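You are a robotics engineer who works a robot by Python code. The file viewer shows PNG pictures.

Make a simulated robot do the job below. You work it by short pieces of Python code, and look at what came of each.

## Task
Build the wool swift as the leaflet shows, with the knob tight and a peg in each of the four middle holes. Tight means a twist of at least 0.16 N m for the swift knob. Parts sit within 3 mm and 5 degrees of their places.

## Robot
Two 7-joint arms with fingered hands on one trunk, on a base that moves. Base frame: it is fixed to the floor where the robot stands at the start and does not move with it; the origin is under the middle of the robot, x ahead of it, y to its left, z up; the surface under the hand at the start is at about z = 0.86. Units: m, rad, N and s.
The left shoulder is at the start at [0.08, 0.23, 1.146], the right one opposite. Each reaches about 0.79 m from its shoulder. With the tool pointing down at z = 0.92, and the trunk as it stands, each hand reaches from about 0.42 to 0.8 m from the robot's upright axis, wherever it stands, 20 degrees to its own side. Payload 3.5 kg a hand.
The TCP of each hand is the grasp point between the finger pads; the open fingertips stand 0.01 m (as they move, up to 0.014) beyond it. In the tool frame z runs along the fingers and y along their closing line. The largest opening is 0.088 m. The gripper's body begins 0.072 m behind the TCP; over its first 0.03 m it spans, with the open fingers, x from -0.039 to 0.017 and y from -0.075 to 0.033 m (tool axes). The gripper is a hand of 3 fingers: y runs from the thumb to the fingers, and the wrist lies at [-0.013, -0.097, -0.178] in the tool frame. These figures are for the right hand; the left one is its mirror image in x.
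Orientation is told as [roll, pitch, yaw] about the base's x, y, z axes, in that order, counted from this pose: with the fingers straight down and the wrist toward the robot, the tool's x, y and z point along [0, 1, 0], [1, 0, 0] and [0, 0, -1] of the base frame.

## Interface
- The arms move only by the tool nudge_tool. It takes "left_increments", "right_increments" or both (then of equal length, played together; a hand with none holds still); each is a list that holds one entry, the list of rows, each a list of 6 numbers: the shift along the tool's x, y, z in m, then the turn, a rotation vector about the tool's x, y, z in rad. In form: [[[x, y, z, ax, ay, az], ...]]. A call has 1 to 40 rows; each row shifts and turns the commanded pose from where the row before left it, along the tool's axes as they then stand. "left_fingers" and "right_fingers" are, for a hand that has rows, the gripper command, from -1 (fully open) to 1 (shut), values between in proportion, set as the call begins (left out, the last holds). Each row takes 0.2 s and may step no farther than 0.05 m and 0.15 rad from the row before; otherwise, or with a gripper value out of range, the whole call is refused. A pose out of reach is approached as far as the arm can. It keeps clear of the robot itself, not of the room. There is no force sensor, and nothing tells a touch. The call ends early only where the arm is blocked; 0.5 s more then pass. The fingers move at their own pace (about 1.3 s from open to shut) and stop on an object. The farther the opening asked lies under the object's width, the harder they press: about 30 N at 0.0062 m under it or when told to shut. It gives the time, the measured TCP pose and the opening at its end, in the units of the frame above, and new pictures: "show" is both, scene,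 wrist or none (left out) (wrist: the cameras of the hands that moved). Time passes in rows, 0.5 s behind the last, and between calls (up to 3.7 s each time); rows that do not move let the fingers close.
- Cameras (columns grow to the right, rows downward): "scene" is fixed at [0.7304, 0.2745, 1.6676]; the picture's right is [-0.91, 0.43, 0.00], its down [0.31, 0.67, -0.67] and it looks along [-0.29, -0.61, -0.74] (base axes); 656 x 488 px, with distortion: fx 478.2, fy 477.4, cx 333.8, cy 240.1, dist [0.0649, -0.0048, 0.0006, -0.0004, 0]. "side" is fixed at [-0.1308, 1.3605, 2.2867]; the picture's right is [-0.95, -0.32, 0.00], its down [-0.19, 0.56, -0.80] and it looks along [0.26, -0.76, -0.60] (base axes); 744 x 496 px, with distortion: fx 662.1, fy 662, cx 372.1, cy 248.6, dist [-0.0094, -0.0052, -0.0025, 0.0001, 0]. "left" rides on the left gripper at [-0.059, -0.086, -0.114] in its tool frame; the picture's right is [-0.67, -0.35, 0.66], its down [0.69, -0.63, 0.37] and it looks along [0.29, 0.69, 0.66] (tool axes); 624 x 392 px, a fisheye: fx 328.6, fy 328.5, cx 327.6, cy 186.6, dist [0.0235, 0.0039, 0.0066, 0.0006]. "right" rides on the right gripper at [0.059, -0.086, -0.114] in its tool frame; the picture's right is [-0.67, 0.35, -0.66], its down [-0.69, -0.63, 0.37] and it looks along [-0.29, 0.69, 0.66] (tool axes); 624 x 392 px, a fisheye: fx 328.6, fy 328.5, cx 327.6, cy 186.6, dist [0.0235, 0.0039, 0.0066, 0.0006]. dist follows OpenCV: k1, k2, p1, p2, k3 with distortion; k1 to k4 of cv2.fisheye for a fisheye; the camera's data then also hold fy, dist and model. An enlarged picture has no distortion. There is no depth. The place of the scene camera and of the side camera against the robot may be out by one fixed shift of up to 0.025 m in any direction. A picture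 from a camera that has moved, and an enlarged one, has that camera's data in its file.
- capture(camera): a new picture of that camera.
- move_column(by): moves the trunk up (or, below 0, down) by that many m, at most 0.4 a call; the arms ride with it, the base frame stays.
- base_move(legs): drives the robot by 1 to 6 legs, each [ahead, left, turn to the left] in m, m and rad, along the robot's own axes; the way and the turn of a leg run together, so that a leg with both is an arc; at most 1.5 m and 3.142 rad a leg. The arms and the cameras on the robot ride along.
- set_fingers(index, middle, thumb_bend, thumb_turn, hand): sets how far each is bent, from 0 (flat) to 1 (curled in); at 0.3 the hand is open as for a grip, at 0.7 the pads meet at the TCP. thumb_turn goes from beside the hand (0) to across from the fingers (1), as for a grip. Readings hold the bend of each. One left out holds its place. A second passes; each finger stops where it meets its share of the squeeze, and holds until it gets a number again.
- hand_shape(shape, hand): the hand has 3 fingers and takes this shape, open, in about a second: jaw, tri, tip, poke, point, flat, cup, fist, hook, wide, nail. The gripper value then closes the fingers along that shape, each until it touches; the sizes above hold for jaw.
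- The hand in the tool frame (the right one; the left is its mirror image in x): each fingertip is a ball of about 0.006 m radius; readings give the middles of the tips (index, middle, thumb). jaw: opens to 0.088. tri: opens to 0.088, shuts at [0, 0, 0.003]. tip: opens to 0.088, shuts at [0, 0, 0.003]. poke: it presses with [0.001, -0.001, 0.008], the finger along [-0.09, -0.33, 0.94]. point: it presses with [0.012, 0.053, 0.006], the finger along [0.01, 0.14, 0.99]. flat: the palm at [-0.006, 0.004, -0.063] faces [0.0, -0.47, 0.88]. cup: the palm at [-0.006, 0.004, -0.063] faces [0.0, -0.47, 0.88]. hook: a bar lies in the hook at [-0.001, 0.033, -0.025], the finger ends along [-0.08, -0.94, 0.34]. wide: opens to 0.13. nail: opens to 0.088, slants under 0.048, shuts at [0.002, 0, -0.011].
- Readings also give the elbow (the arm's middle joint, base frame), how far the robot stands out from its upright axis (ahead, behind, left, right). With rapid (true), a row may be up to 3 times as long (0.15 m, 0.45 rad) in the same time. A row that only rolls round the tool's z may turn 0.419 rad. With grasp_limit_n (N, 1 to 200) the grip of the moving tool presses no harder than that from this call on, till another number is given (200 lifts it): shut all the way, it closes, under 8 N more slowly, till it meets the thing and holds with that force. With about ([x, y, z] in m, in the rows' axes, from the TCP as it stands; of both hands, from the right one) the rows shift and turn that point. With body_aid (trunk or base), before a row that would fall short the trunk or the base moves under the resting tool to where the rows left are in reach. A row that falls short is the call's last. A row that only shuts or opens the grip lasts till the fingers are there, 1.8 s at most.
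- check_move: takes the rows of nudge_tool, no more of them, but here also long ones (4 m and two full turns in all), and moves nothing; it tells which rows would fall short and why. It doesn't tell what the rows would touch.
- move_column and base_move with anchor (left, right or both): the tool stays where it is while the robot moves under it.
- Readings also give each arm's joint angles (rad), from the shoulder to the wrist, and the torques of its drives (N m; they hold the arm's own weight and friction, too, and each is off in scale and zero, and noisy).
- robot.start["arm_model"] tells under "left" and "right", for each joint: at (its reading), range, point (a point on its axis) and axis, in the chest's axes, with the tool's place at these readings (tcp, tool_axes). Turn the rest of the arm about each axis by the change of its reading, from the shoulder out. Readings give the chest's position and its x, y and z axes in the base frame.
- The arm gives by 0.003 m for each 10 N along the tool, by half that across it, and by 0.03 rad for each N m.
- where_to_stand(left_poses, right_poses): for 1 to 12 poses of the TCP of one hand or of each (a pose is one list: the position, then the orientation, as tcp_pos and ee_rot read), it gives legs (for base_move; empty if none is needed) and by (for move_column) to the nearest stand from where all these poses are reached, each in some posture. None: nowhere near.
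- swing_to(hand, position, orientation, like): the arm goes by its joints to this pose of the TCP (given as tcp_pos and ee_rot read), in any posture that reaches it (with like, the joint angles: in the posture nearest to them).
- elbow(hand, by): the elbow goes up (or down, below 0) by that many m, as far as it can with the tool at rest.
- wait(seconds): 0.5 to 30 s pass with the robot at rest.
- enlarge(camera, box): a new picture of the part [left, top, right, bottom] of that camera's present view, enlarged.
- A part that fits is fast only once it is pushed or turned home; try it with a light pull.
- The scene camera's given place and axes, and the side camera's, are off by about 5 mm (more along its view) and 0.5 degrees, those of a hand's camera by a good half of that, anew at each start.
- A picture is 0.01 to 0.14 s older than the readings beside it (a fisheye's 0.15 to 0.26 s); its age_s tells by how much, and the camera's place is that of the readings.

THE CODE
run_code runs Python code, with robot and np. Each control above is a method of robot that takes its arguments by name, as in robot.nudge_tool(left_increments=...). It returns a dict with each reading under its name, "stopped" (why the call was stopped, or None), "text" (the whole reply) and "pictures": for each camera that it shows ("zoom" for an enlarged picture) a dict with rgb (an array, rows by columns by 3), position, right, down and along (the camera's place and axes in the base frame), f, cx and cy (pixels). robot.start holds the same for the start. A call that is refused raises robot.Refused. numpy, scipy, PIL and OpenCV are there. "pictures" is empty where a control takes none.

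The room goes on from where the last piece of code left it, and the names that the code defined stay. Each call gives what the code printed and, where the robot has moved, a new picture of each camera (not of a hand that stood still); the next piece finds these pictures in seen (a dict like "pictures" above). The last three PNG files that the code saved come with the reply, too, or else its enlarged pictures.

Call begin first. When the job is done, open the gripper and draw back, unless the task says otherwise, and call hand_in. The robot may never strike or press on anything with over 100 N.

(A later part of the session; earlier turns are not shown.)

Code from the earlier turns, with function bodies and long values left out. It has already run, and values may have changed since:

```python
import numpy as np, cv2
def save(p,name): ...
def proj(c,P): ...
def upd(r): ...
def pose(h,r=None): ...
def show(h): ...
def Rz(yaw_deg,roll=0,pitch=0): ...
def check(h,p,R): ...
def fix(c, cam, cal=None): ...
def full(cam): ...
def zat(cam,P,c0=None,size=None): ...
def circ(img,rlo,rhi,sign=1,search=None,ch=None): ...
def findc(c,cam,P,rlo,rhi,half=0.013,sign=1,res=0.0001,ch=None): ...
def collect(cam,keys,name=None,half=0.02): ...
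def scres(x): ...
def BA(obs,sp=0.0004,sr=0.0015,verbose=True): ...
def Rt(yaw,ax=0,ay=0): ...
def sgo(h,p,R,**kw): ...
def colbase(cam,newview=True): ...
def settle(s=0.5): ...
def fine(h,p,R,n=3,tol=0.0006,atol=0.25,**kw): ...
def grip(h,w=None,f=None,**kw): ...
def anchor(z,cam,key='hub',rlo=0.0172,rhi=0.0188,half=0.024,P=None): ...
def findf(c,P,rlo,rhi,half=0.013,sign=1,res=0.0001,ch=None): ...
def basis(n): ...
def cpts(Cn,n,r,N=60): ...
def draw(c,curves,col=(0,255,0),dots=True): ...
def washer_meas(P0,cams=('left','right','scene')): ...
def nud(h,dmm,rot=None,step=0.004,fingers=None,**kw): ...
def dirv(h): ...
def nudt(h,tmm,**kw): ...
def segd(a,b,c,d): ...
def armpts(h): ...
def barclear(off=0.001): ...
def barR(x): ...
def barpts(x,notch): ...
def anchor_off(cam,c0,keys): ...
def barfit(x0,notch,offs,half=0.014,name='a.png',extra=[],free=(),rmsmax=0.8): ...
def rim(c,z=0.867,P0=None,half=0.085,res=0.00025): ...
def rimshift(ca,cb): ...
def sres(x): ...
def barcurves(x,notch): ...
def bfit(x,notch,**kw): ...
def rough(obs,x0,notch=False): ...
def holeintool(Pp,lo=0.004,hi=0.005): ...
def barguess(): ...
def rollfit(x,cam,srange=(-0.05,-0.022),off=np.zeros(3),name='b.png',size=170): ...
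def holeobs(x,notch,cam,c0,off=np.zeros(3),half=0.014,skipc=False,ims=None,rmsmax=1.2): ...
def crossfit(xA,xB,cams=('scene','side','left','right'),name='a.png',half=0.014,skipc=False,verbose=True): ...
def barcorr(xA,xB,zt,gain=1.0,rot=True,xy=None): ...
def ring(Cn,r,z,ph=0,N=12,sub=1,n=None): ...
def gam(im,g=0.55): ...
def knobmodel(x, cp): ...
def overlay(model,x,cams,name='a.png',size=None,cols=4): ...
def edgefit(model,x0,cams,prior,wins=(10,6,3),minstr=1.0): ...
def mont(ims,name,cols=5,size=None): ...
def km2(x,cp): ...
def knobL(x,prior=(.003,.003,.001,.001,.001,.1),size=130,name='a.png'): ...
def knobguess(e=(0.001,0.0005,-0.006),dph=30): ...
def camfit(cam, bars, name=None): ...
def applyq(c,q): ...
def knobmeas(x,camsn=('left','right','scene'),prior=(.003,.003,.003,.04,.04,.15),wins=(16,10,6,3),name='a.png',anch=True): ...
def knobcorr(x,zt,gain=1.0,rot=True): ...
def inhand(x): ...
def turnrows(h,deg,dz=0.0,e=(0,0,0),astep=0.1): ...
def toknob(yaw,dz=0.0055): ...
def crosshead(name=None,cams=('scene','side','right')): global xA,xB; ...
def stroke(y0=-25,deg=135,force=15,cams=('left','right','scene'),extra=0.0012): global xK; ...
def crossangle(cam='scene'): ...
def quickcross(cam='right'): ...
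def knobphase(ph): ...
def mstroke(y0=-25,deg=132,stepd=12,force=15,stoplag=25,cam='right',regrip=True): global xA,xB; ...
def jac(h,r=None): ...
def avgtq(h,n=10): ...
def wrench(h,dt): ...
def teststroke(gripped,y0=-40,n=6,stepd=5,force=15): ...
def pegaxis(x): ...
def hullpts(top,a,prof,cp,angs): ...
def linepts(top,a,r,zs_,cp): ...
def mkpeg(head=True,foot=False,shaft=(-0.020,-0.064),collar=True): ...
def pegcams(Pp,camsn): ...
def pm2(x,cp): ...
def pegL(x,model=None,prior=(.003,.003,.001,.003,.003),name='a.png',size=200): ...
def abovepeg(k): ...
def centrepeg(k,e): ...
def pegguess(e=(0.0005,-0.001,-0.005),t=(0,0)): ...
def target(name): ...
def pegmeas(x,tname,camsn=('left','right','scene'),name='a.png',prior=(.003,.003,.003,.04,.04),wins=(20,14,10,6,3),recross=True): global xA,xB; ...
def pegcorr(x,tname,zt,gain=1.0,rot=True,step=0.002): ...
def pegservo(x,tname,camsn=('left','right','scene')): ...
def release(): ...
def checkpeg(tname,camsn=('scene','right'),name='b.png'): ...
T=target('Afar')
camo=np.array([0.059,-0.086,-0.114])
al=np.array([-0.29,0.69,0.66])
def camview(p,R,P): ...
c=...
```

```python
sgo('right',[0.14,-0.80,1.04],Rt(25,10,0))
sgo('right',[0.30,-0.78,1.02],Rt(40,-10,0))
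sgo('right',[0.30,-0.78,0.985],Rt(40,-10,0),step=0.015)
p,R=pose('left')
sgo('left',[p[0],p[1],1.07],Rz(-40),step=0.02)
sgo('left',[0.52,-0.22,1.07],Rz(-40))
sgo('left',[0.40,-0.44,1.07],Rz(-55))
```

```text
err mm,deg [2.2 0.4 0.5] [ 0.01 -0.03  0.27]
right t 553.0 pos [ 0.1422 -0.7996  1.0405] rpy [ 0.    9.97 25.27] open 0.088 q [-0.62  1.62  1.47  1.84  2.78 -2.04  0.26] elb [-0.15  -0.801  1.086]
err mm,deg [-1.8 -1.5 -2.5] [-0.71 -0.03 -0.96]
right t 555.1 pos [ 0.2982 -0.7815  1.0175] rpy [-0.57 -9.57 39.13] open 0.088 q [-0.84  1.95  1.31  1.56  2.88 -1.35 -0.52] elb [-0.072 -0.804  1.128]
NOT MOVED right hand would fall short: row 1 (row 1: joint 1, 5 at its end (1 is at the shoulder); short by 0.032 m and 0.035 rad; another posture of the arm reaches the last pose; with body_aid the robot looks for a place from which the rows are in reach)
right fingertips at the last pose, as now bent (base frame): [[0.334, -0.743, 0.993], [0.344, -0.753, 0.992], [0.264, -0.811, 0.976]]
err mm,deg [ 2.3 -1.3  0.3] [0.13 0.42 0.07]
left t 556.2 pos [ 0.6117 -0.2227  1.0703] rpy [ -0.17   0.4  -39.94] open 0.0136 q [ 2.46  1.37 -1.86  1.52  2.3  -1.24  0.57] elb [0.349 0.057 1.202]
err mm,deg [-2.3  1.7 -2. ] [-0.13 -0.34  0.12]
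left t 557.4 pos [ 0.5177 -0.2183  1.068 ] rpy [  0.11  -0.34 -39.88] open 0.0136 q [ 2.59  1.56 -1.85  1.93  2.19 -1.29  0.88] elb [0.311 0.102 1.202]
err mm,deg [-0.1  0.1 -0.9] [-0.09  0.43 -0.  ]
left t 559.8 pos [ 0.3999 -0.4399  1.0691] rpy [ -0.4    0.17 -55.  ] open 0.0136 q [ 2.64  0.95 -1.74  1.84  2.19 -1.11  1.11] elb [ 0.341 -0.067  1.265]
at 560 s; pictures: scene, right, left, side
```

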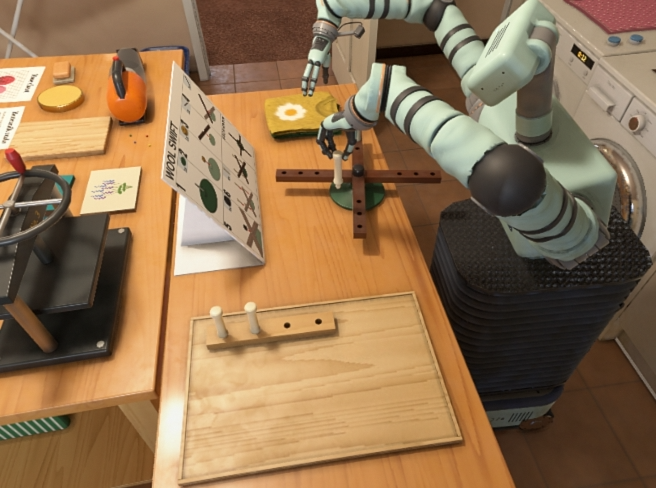

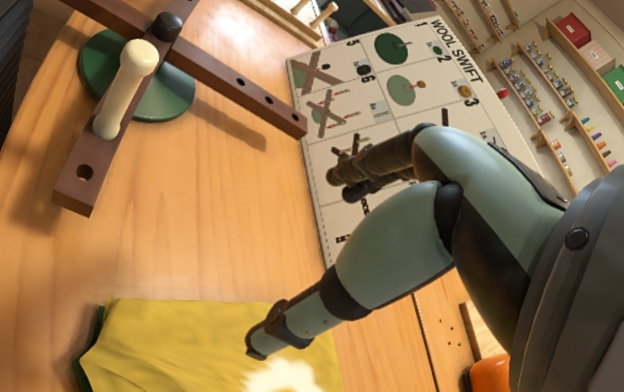

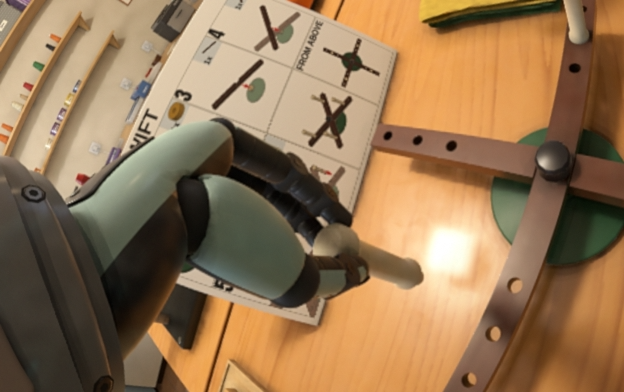

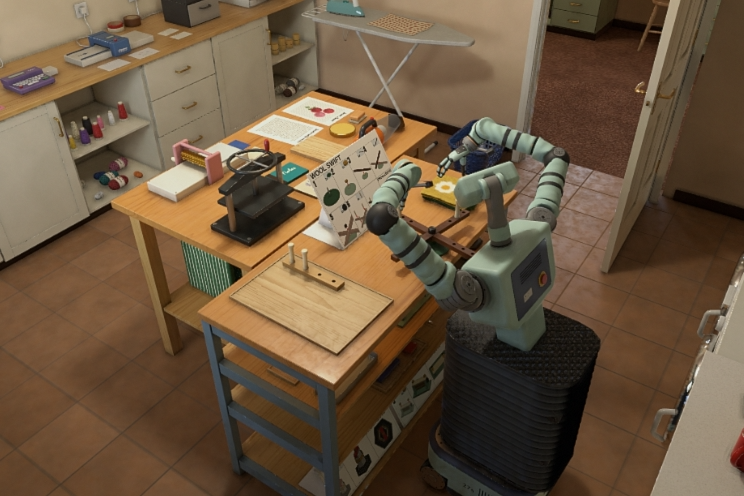

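```python
print([j['range'] for j in robot.start['arm_model']['left']['joints']] if 'joints' in robot.start['arm_model']['left'] else robot.start['arm_model']['left'])
upd(robot.elbow(hand='left',by=-0.05)); show('left')
T=target('Afar')
sgo('left',[T[0],T[1],1.06],Rz(-55),step=0.02)
sgo('left',[T[0],T[1],1.025],Rz(-55),step=0.008); settle()
xp,dl=pegmeas(pegguess((-0.0008,-0.001,-0.005)),'Afar',camsn=('left','right','scene'))
```

```text
{'at': [2.40314, 0.81943, -1.45281, 2.00503, 2.18149, -1.77762, 2.26195], 'range': [[-1.15192, 2.96706], [-0.40143, 2.56563], [-2.56563, 2.56563], [0.03491, 2.51327], [-2.86234, 2.86234], [-2.86234, 2.86234], [-3.00197, 3.00197]], 'point': [[0.0389, 0.1738, -0.0008], [0.0523, 0.231, 0.0323], [0.105, 0.2568, 0.101], [0.2351, 0.2893, 0.2662], [0.2512, 0.195, 0.273], [0.2465, 0.0033, 0.2409], [0.2867, 0.0033, 0.2033]], 'axis': [[0.0002, -0.9556, -0.2948], [-0.7402, -0.1984, 0.6424], [-0.5836, -0.285, -0.7604], [0.7744, 0.0865, -0.6268], [0.0238, 0.9859, 0.1655], [-0.8212, 0.5517, -0.1461], [-0.7303, 0.0005, 0.6832]], 'slides': [False, False, False, False, False, False, False], 'tcp': [0.3726, -0.0095, 0.0824], 'tool_axes': [[-0.0001, 1.0, -0.0009], [0.9851, 0.0003, 0.1721], [0.1721, -0.0009, -0.9851]]}
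left t 560.9 pos [ 0.3996 -0.4404  1.0693] rpy [ -0.4    0.17 -55.  ] open 0.0136 q [ 2.4   0.95 -1.42  1.84  2.11 -1.36  1.25] elb [ 0.376 -0.066  1.22 ]
err mm,deg [-0.94 -1.31  0.2 ] [ 0.17  0.05 -0.06]
left t 562.9 pos [ 0.4302 -0.5897  1.0602] rpy [  0.06   0.17 -55.06] open 0.013 q [ 2.37  0.43 -1.42  1.15  2.07 -1.38  1.06] elb [ 0.357 -0.219  1.191]
err mm,deg [ 1.56 -1.91  0.7 ] [ 0.08 -0.01 -0.06]
left t 565.0 pos [ 0.4327 -0.5903  1.0257] rpy [  0.06   0.06 -55.06] open 0.0126 q [ 2.31  0.44 -1.44  1.23  1.99 -1.31  1.1 ] elb [ 0.367 -0.215  1.177]
A [  2.66   1.58 -12.63] [-25.67   0.18  -0.  ]  B top [  2.78   1.13 -12.88] [64.33 -0.08 -0.  ] mouth [  2.78   1.14 -21.88] angle 90.0
 camfit left 1 [ 0.08  0.32 -0.02  0.27 -0.06  0.12] rms 0.12
 camfit right 3 [ 0.52  0.08 -0.14  0.22  0.36 -0.4 ] rms 0.31
foot rel hole mm [ 4.25  1.6  17.48] tilt [1.28 0.8 ] [65, 71, 71] 0.45
at 566 s; pictures: scene, left, side, c.png, a.png
```

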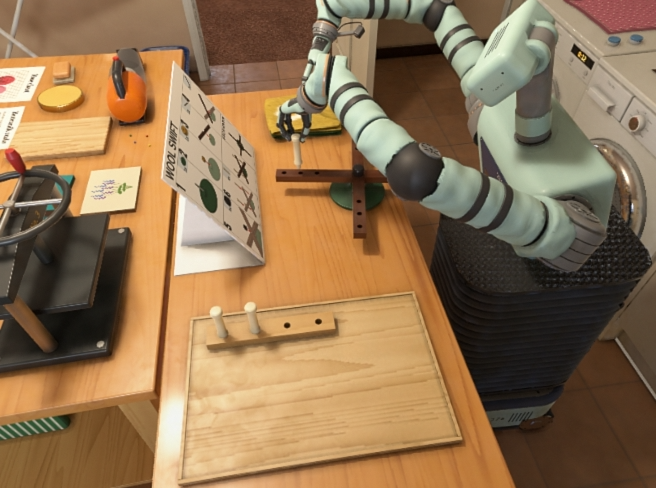

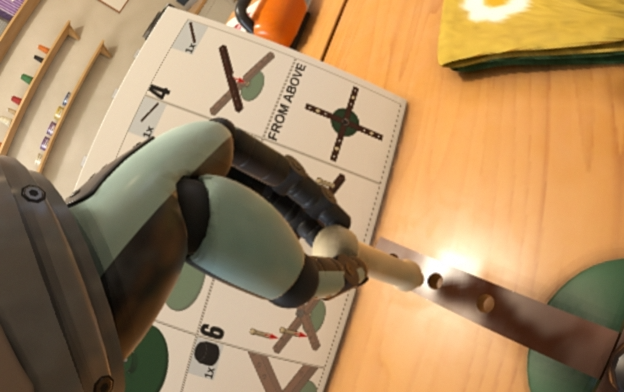

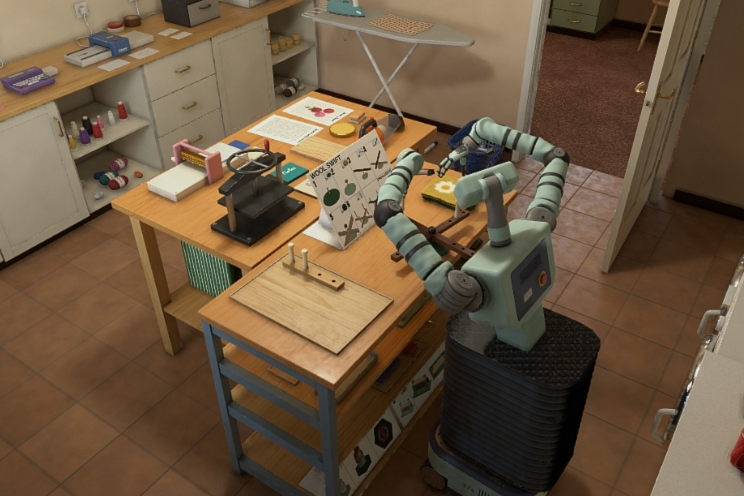

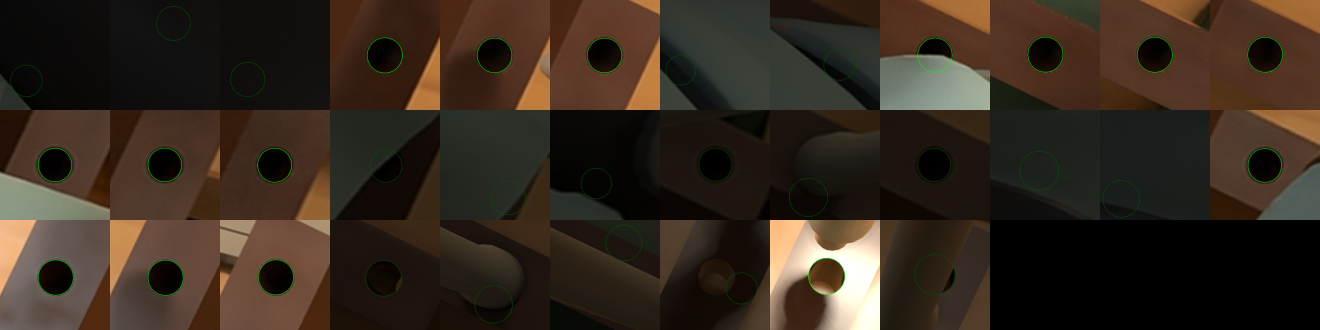

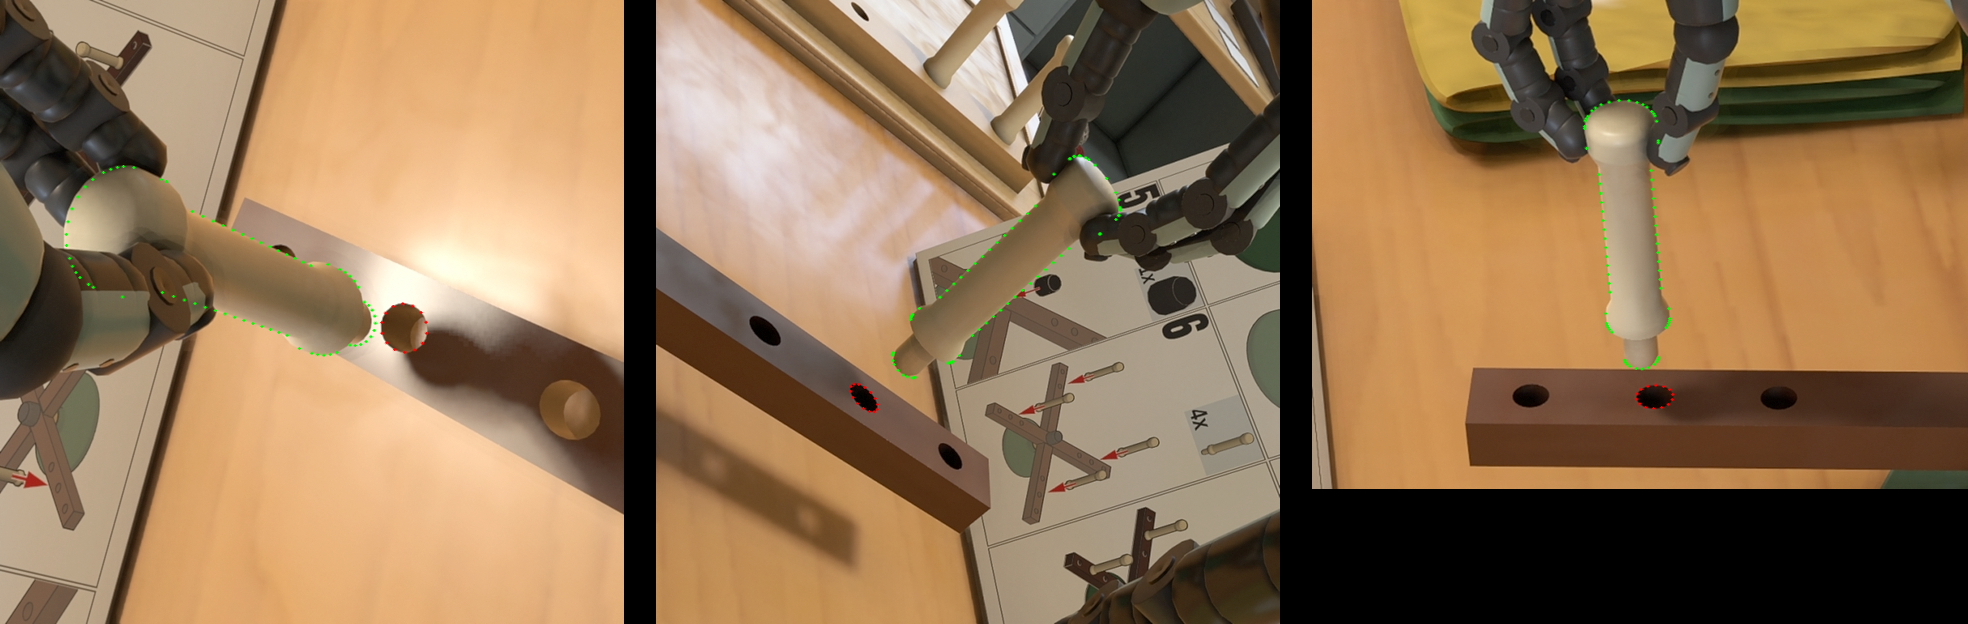

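```python
xp,dl=pegservo(xp,'Afar',('left','right','scene')); show('left')
```

```text
cmd [ -5.47   0.35 -11.47]
moved mm [-3.3  1.9 -8.5] to [ 0.4294 -0.5884  1.0172] [ -0.06  -1.55 -54.95]
 camfit left 1 [ 0.96 -0.79  0.51 -0.6  -0.8  -0.14] rms 0.48
 camfit right 3 [ 0.57  0.15 -0.23  0.17  0.35 -0.23] rms 0.3
foot rel hole mm [1.48 0.75 8.06] tilt [-0.14 -0.17] [67, 70, 70] 0.44
cmd [-1.11 -0.56 -6.06]
moved mm [-3.1 -0.8 -8.6] to [ 0.4263 -0.5892  1.0086] [ -0.06  -1.55 -54.95]
 camfit left 0 [0. 0. 0. 0. 0. 0.] rms 0.0
 camfit right 3 [ 0.56  0.15 -0.22  0.17  0.33 -0.22] rms 0.3
foot rel hole mm [-1.19 -0.92 -0.01] tilt [-0.74  0.27] [67, 71, 70] 0.76
cmd [0.89 0.69 2.01]
moved mm [1.5 0.9 4.3] to [ 0.4278 -0.5883  1.0129] [ -0.06  -1.55 -54.95]
 camfit left 0 [0. 0. 0. 0. 0. 0.] rms 0.0
 camfit right 3 [ 0.53  0.09 -0.14  0.21  0.32 -0.35] rms 0.32
foot rel hole mm [-0.12  1.57  3.39] tilt [-0.16 -0.12] [69, 71, 71] 0.51
cmd [ 0.09 -1.18 -1.39]
moved mm [-0.5 -2.2 -1.5] to [ 0.4273 -0.5905  1.0114] [  0.06  -1.49 -54.95]
 camfit left 0 [0. 0. 0. 0. 0. 0.] rms 0.0
 camfit right 3 [ 0.52  0.11 -0.12  0.26  0.34 -0.35] rms 0.3
foot rel hole mm [ 0.78 -0.72  1.39] tilt [-0.16  0.14] [67, 72, 71] 0.44
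cmd [-0.58  0.54  0.61]
moved mm [-0.1  1.1 -0.5] to [ 0.4272 -0.5894  1.0109] [  0.06  -1.49 -54.95]
 camfit left 0 [0. 0. 0. 0. 0. 0.] rms 0.0
 camfit right 3 [ 0.55  0.12 -0.21  0.16  0.34 -0.27] rms 0.3
foot rel hole mm [-0.62 -0.35  2.31] tilt [ 0.21 -0.32] [66, 69, 70] 0.72
left t 573.9 pos [ 0.4272 -0.5894  1.0109] rpy [  0.06  -1.49 -54.95] open 0.0127 q [ 2.3   0.46 -1.46  1.31  1.91 -1.25  1.16] elb [ 0.372 -0.21   1.174]
at 574 s; pictures: scene, left, side, a.png
```

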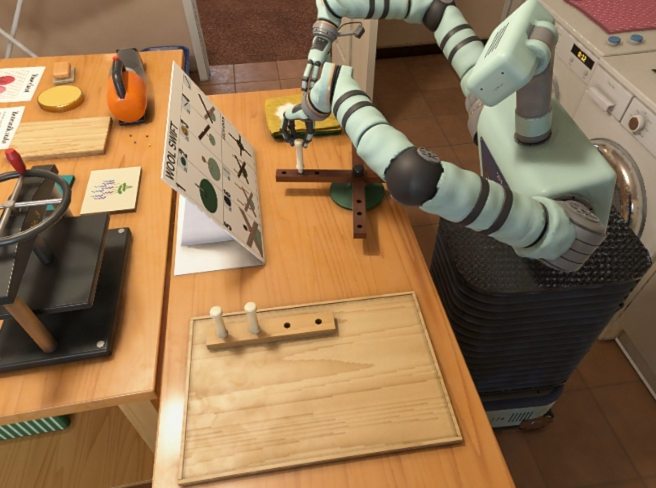

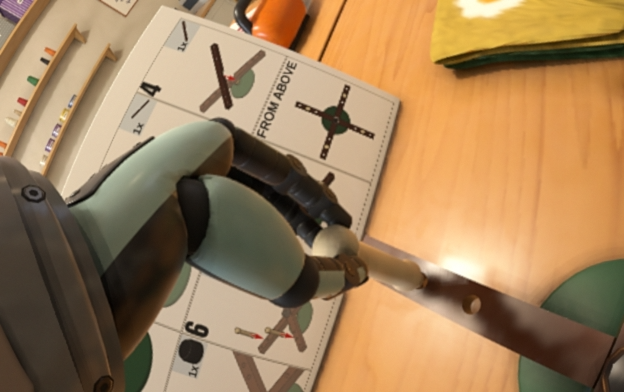

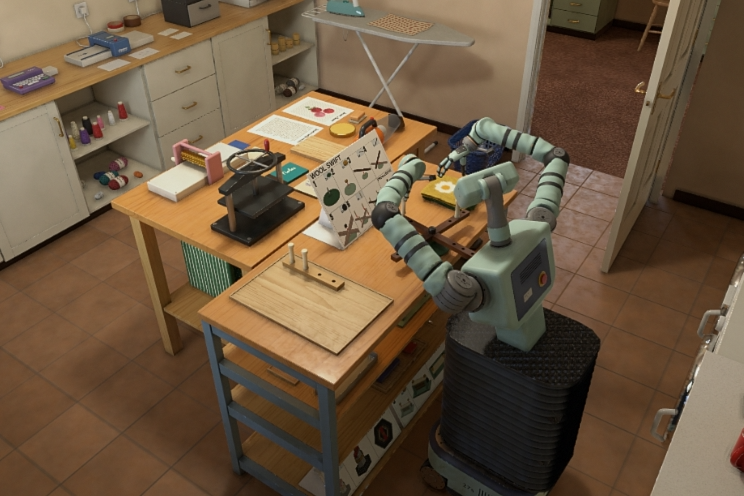

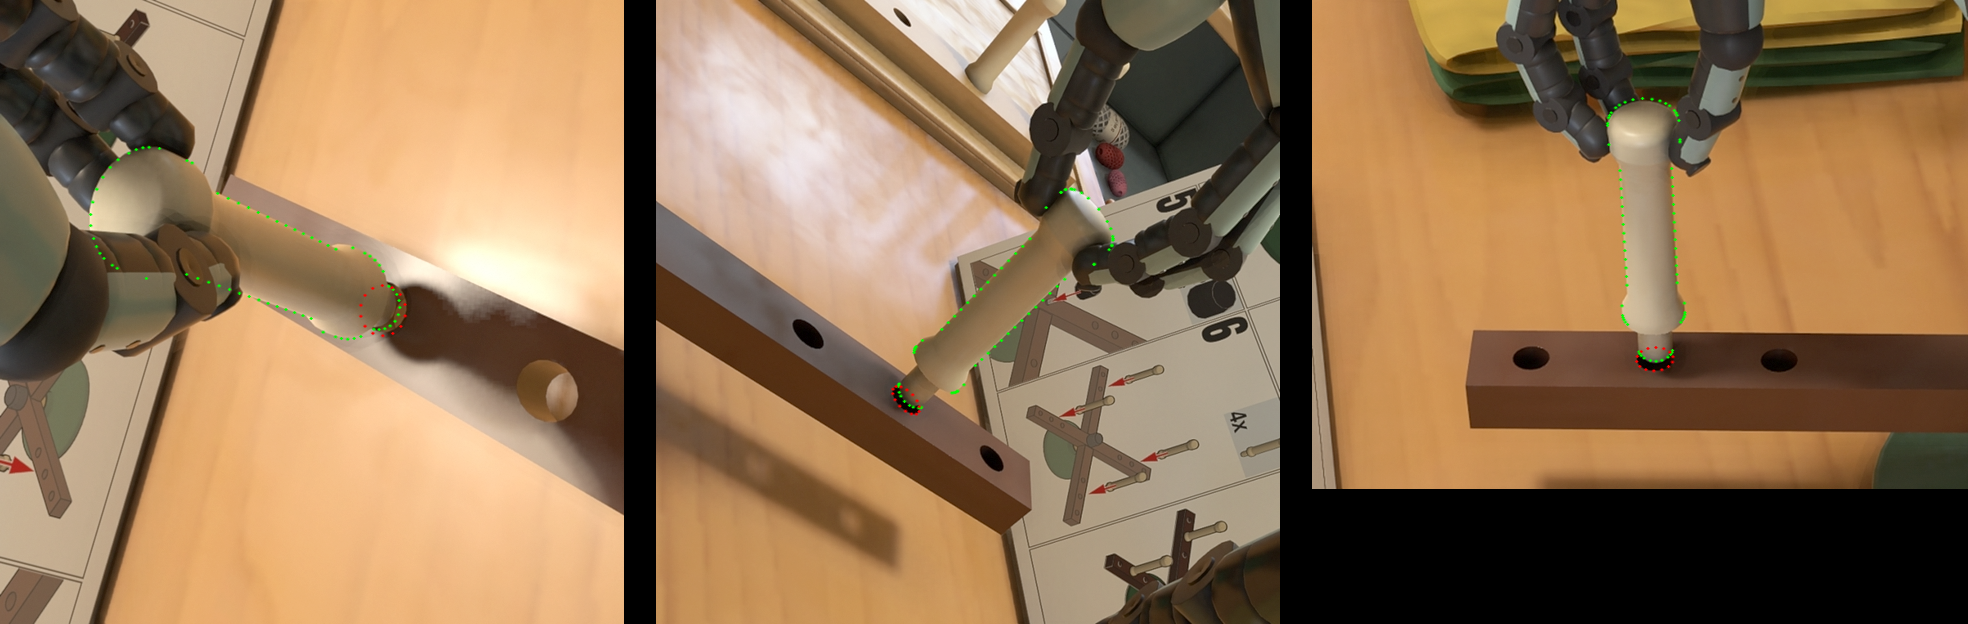

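```python
nud('left',[0.3,0.1,-7],step=0.0012); xp[2]-=0.007
xp,dl=pegmeas(xp,'Afar',('left','right','scene'),recross=False); show('left')
```

```text
moved mm [ 1.1  0.1 -6.8] to [ 0.4283 -0.5893  1.0041] [  0.06  -1.49 -54.95]
 camfit left 0 [0. 0. 0. 0. 0. 0.] rms 0.0
 camfit right 2 [ 0.47  0.1  -0.11  0.25  0.35 -0.43] rms 0.24
foot rel hole mm [ 0.45 -0.26 -6.25] tilt [-0.02  0.08] [69, 67, 70] 0.68
left t 575.8 pos [ 0.4283 -0.5893  1.0041] rpy [  0.06  -1.49 -54.95] open 0.0127 q [ 2.28  0.46 -1.46  1.32  1.89 -1.24  1.17] elb [ 0.376 -0.206  1.173]
at 576 s; pictures: scene, left, side, a.png
```

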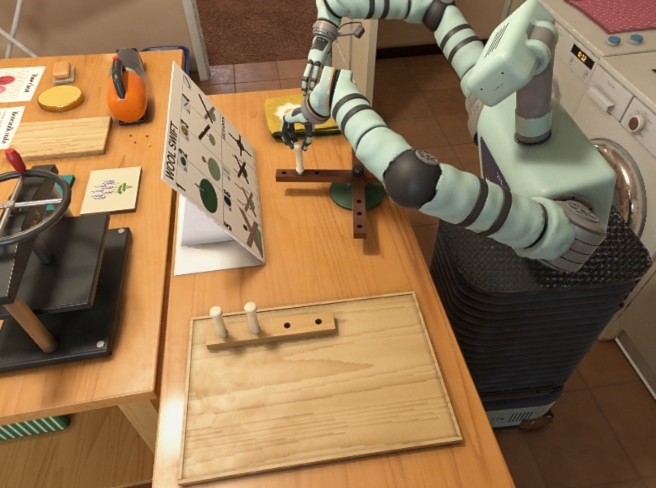

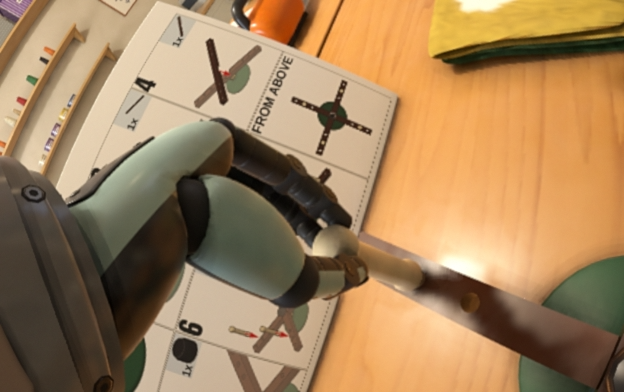

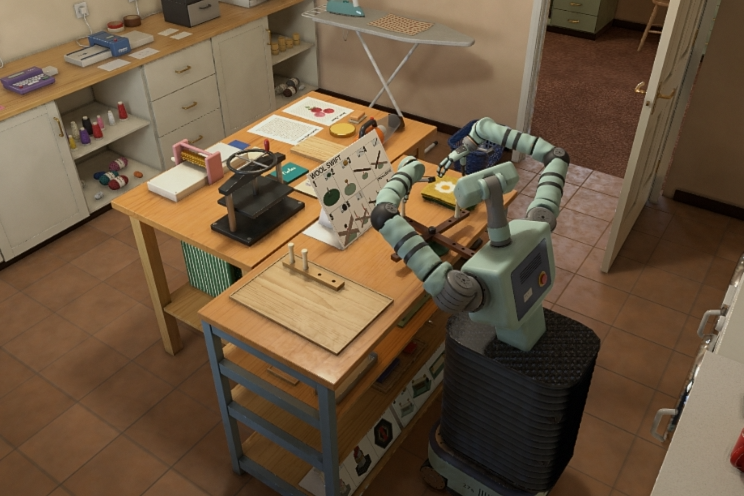

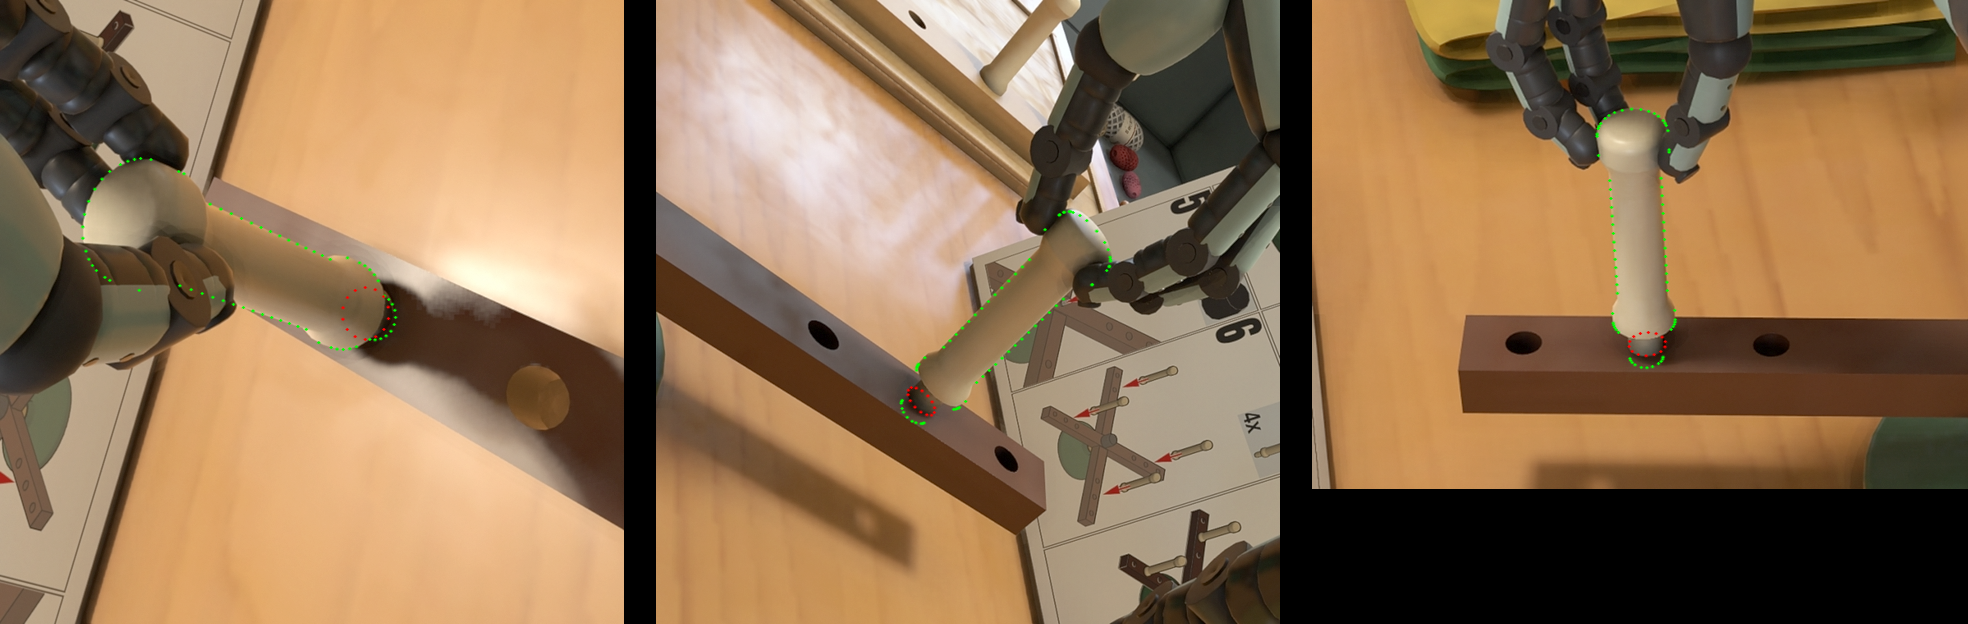

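```python
nud('left',[-0.3,0.1,-9.5],step=0.0012); xp[2]-=0.009
xp,dl=pegmeas(xp,'Afar',('left','right','scene'),recross=True); show('left')
```

```text
moved mm [ -1.    1.1 -10. ] to [ 0.4273 -0.5882  0.9941] [  0.06  -1.49 -54.95]
A [  2.7    1.77 -12.44] [-25.23   0.14  -0.  ]  B top [  2.86   0.83 -13.01] [64.81 -0.03 -0.  ] mouth [  2.86   0.84 -22.01] angle 90.04
 camfit left 0 [0. 0. 0. 0. 0. 0.] rms 0.0
 camfit right 2 [ 0.24  0.14  0.17  0.39 -0.08 -0.18] rms 0.14
foot rel hole mm [ -0.37  -1.19 -15.2 ] tilt [-1.03 -0.05] [72, 62, 59] 0.65
left t 578.3 pos [ 0.4273 -0.5882  0.9941] rpy [  0.06  -1.49 -54.95] open 0.014 q [ 2.27  0.46 -1.47  1.34  1.86 -1.23  1.18] elb [ 0.38  -0.211  1.167]
at 578 s; pictures: scene, left, side, c.png, a.png
```

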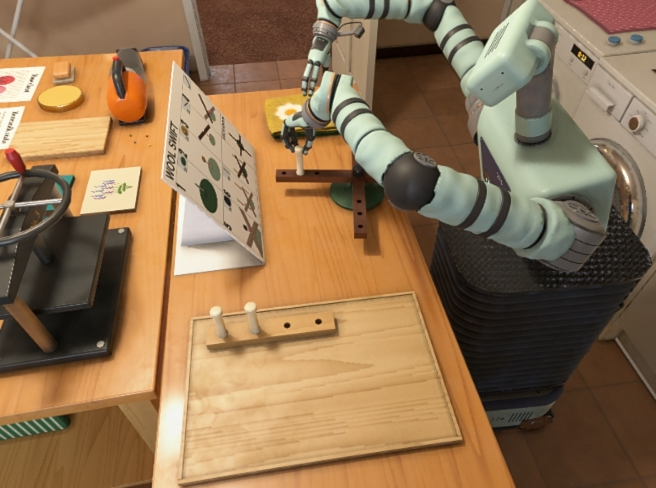

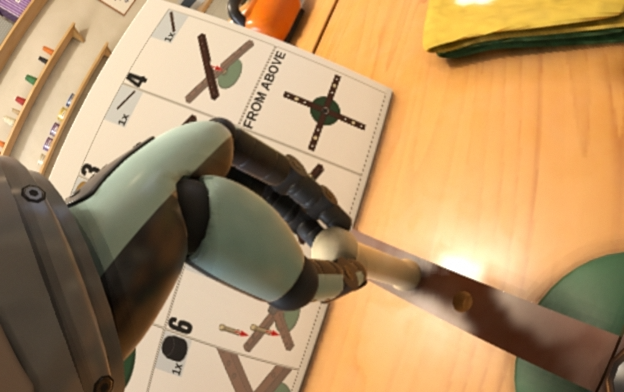

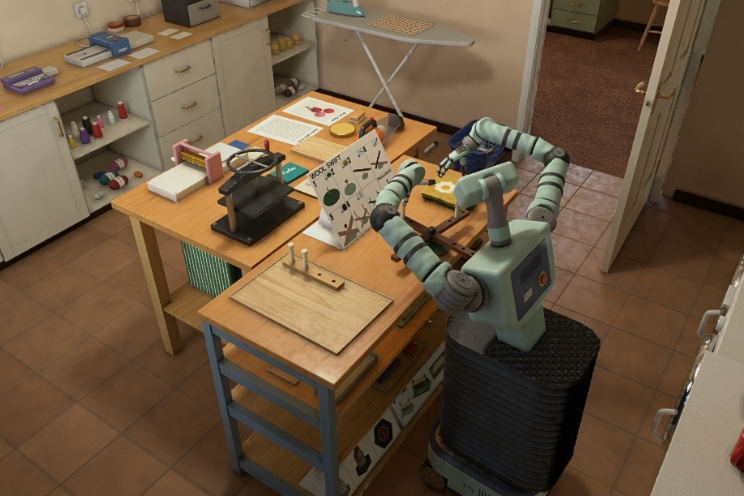

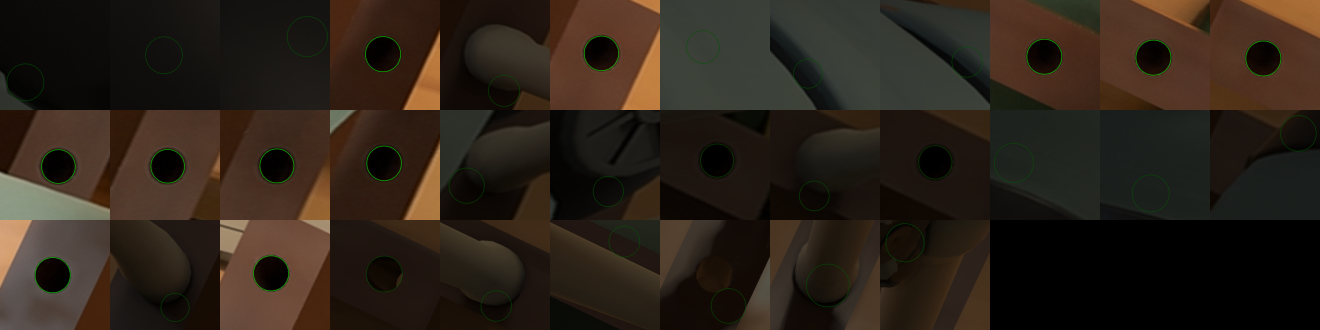

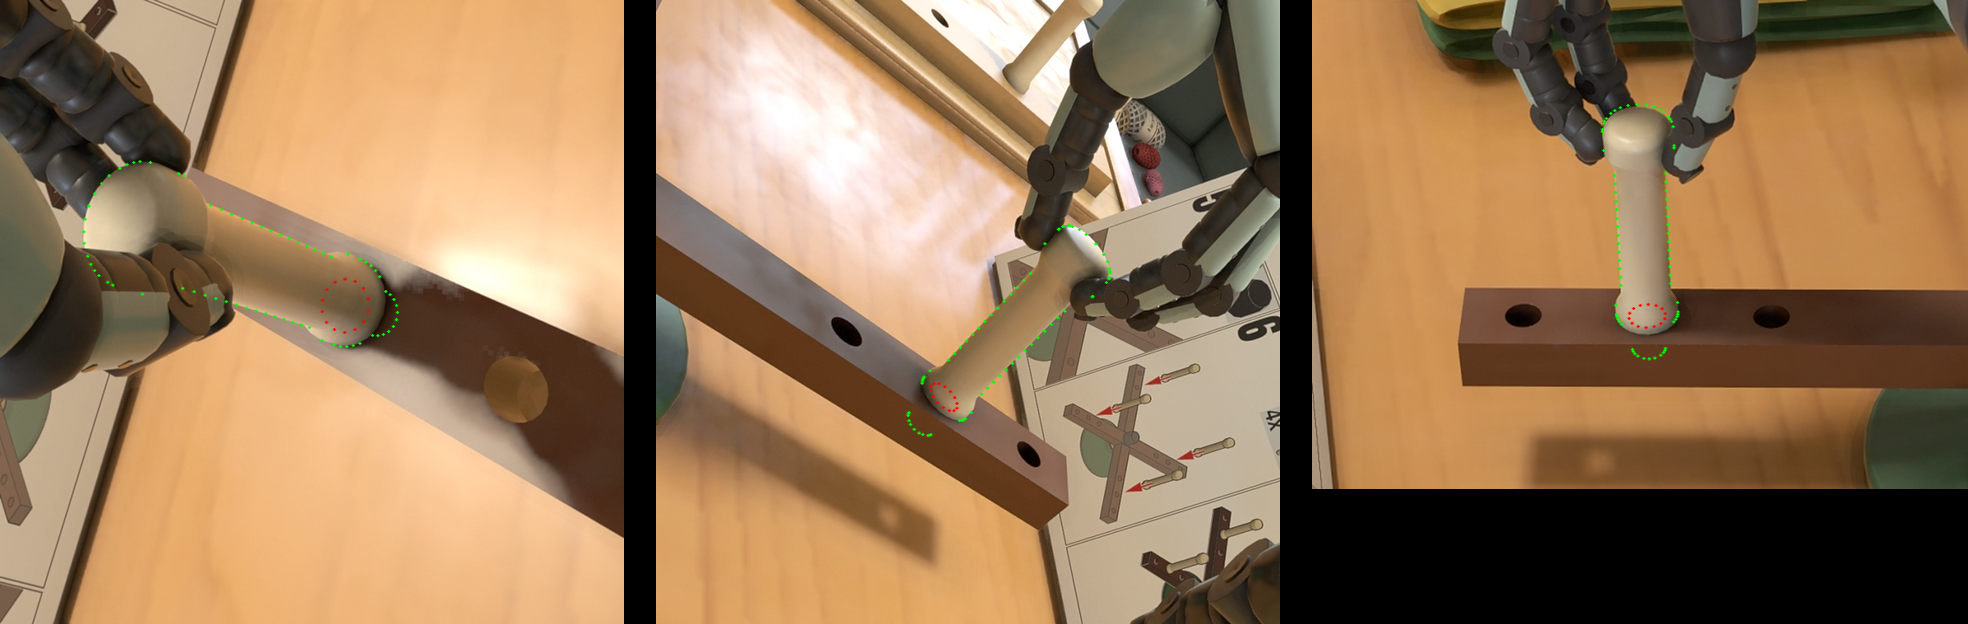

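```python
nud('left',[0,-0.3,-1.5],step=0.0008)
xp,dl=pegmeas(xp,'Afar',('left','right','scene'),recross=False,name='c.png'); show('left')
release(); show('left')
crosshead(); y,cams=checkpeg('Afar',('scene','right'))
```

```text
moved mm [ 0.5 -0.1 -0.7] to [ 0.4278 -0.5883  0.9934] [  0.06  -1.49 -54.95]
 camfit left 0 [0. 0. 0. 0. 0. 0.] rms 0.0
 camfit right 2 [ 0.14  0.18  0.43  0.   -2.31  0.84] rms 0.47
foot rel hole mm [  0.34   0.14 -16.19] tilt [-1.2  -0.85] [68, 64, 62] 0.45
left t 579.3 pos [ 0.4278 -0.5883  0.9934] rpy [  0.06  -1.49 -54.95] open 0.0141 q [ 2.27  0.47 -1.47  1.35  1.86 -1.23  1.19] elb [ 0.379 -0.207  1.166]
moved mm [-0.1  0.  -0.1] to [ 0.4277 -0.5883  0.9933] [  0.06  -1.49 -54.95]
open 0.0426 bend [0.5, 0.5, 0.51, 1.0] tips [[-0.0049, 0.027, 0.0025], [0.0102, 0.0276, 0.0027], [-0.0017, -0.0292, 0.0035]]
left t 583.9 pos [ 0.4264 -0.5891  1.0531] rpy [  0.06  -1.49 -54.95] open 0.0444 q [ 2.37  0.46 -1.43  1.23  2.02 -1.32  1.11] elb [ 0.36  -0.21   1.192]
A [  2.72   1.67 -12.51] [-25.16   0.16  -0.  ]  B top [  2.88   1.29 -12.8 ] [64.82 -0.12 -0.  ] mouth [  2.89   1.3  -21.8 ] angle 89.98
 camfit right 2 [ 0.28  0.04  0.07  0.25  0.05 -0.32] rms 0.14
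Afar collar rel hole mm [-0.66 -0.06 -0.96] tilt [-0.12  0.19] [69, 69] 0.42
at 584 s; pictures: scene, left, side, c.png, b.png
```

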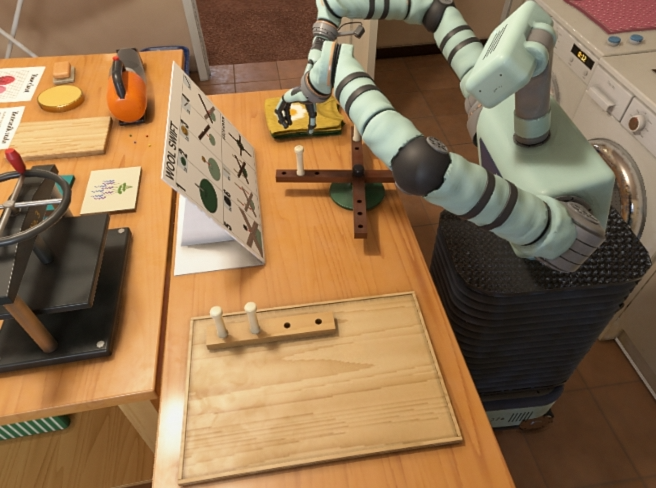

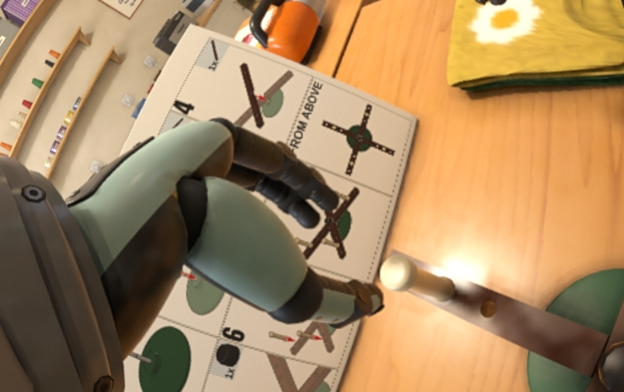

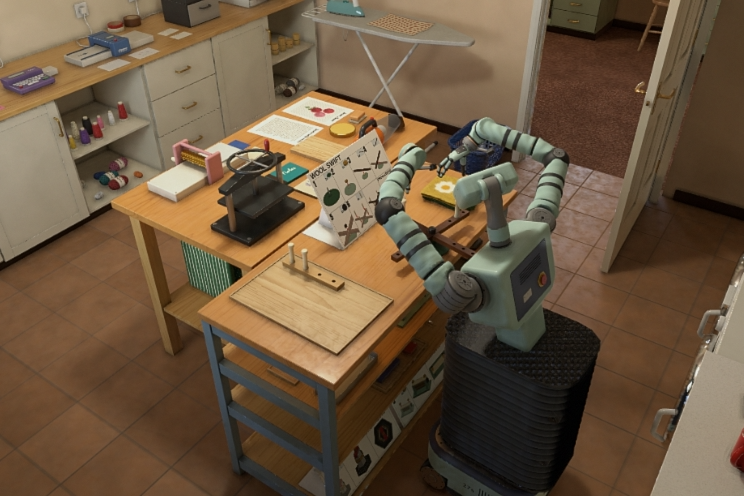

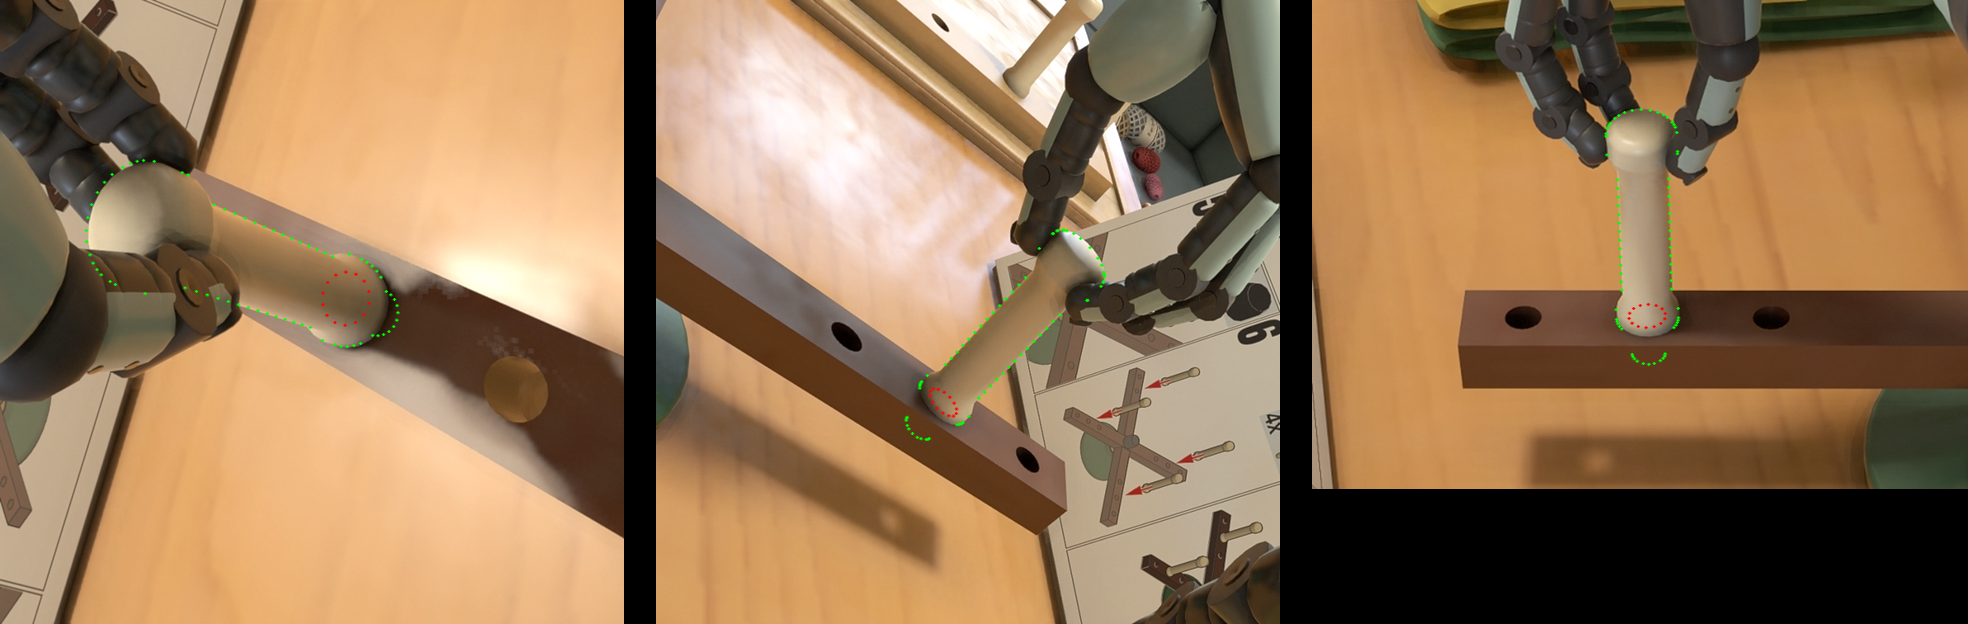

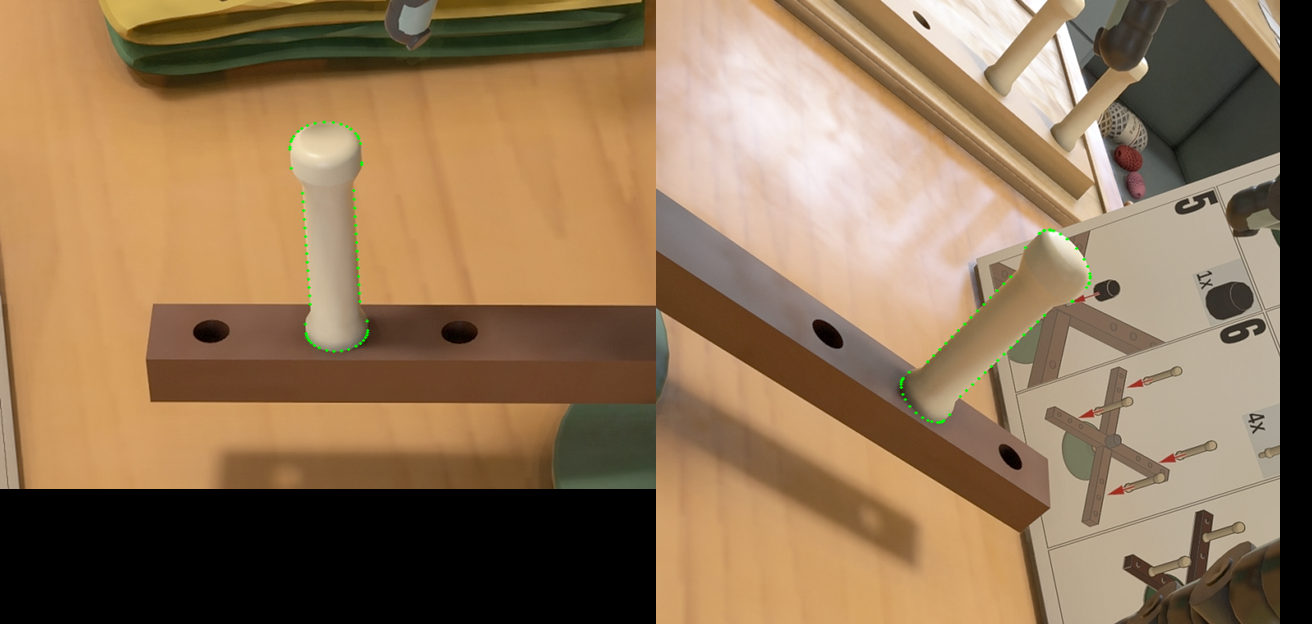

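```python
sgo('left',[0.40,-0.44,1.07],Rz(-50))
sgo('left',[0.52,-0.24,1.06],Rz(-40))
y,e=abovepeg(2)
```

```text
err mm,deg [2.7 1.8 1.2] [-0.55 -0.24 -0.02]
left t 585.5 pos [ 0.4027 -0.4382  1.0712] rpy [ -0.17  -0.57 -50.02] open 0.0444 q [ 2.44  0.95 -1.46  1.86  2.08 -1.38  1.36] elb [ 0.372 -0.07   1.23 ]
err mm,deg [-1.4 -0.9  0.4] [ 0.3  -0.18 -0.11]
left t 588.0 pos [ 0.5186 -0.2409  1.0604] rpy [  0.34   0.06 -40.11] open 0.0444 q [ 2.24  1.5  -1.44  1.92  2.13 -1.43  1.  ] elb [0.342 0.09  1.172]
err mm,deg [ 1.02  0.58 -2.6 ] [-0.09  0.6   0.12]
left t 589.7 pos [ 0.6687 -0.2373  1.0174] rpy [ -0.46   0.4  -39.88] open 0.0415 q [ 2.05  1.25 -1.44  1.31  2.14 -1.3   0.53] elb [0.393 0.027 1.14 ]
err mm,deg [-2.08  0.08  1.7 ] [ 0.15 -0.27  0.12]
left t 591.0 pos [ 0.6656 -0.2378  0.9797] rpy [  0.29  -0.11 -39.88] open 0.0415 q [ 1.98  1.27 -1.47  1.4   2.04 -1.17  0.54] elb [0.394 0.04  1.131]
peg top in tool mm [ 2.08  2.37 18.02] axis tilt deg [0.2  0.11] [69] 0.36
at 591 s; pictures: scene, left, side, a.png
```

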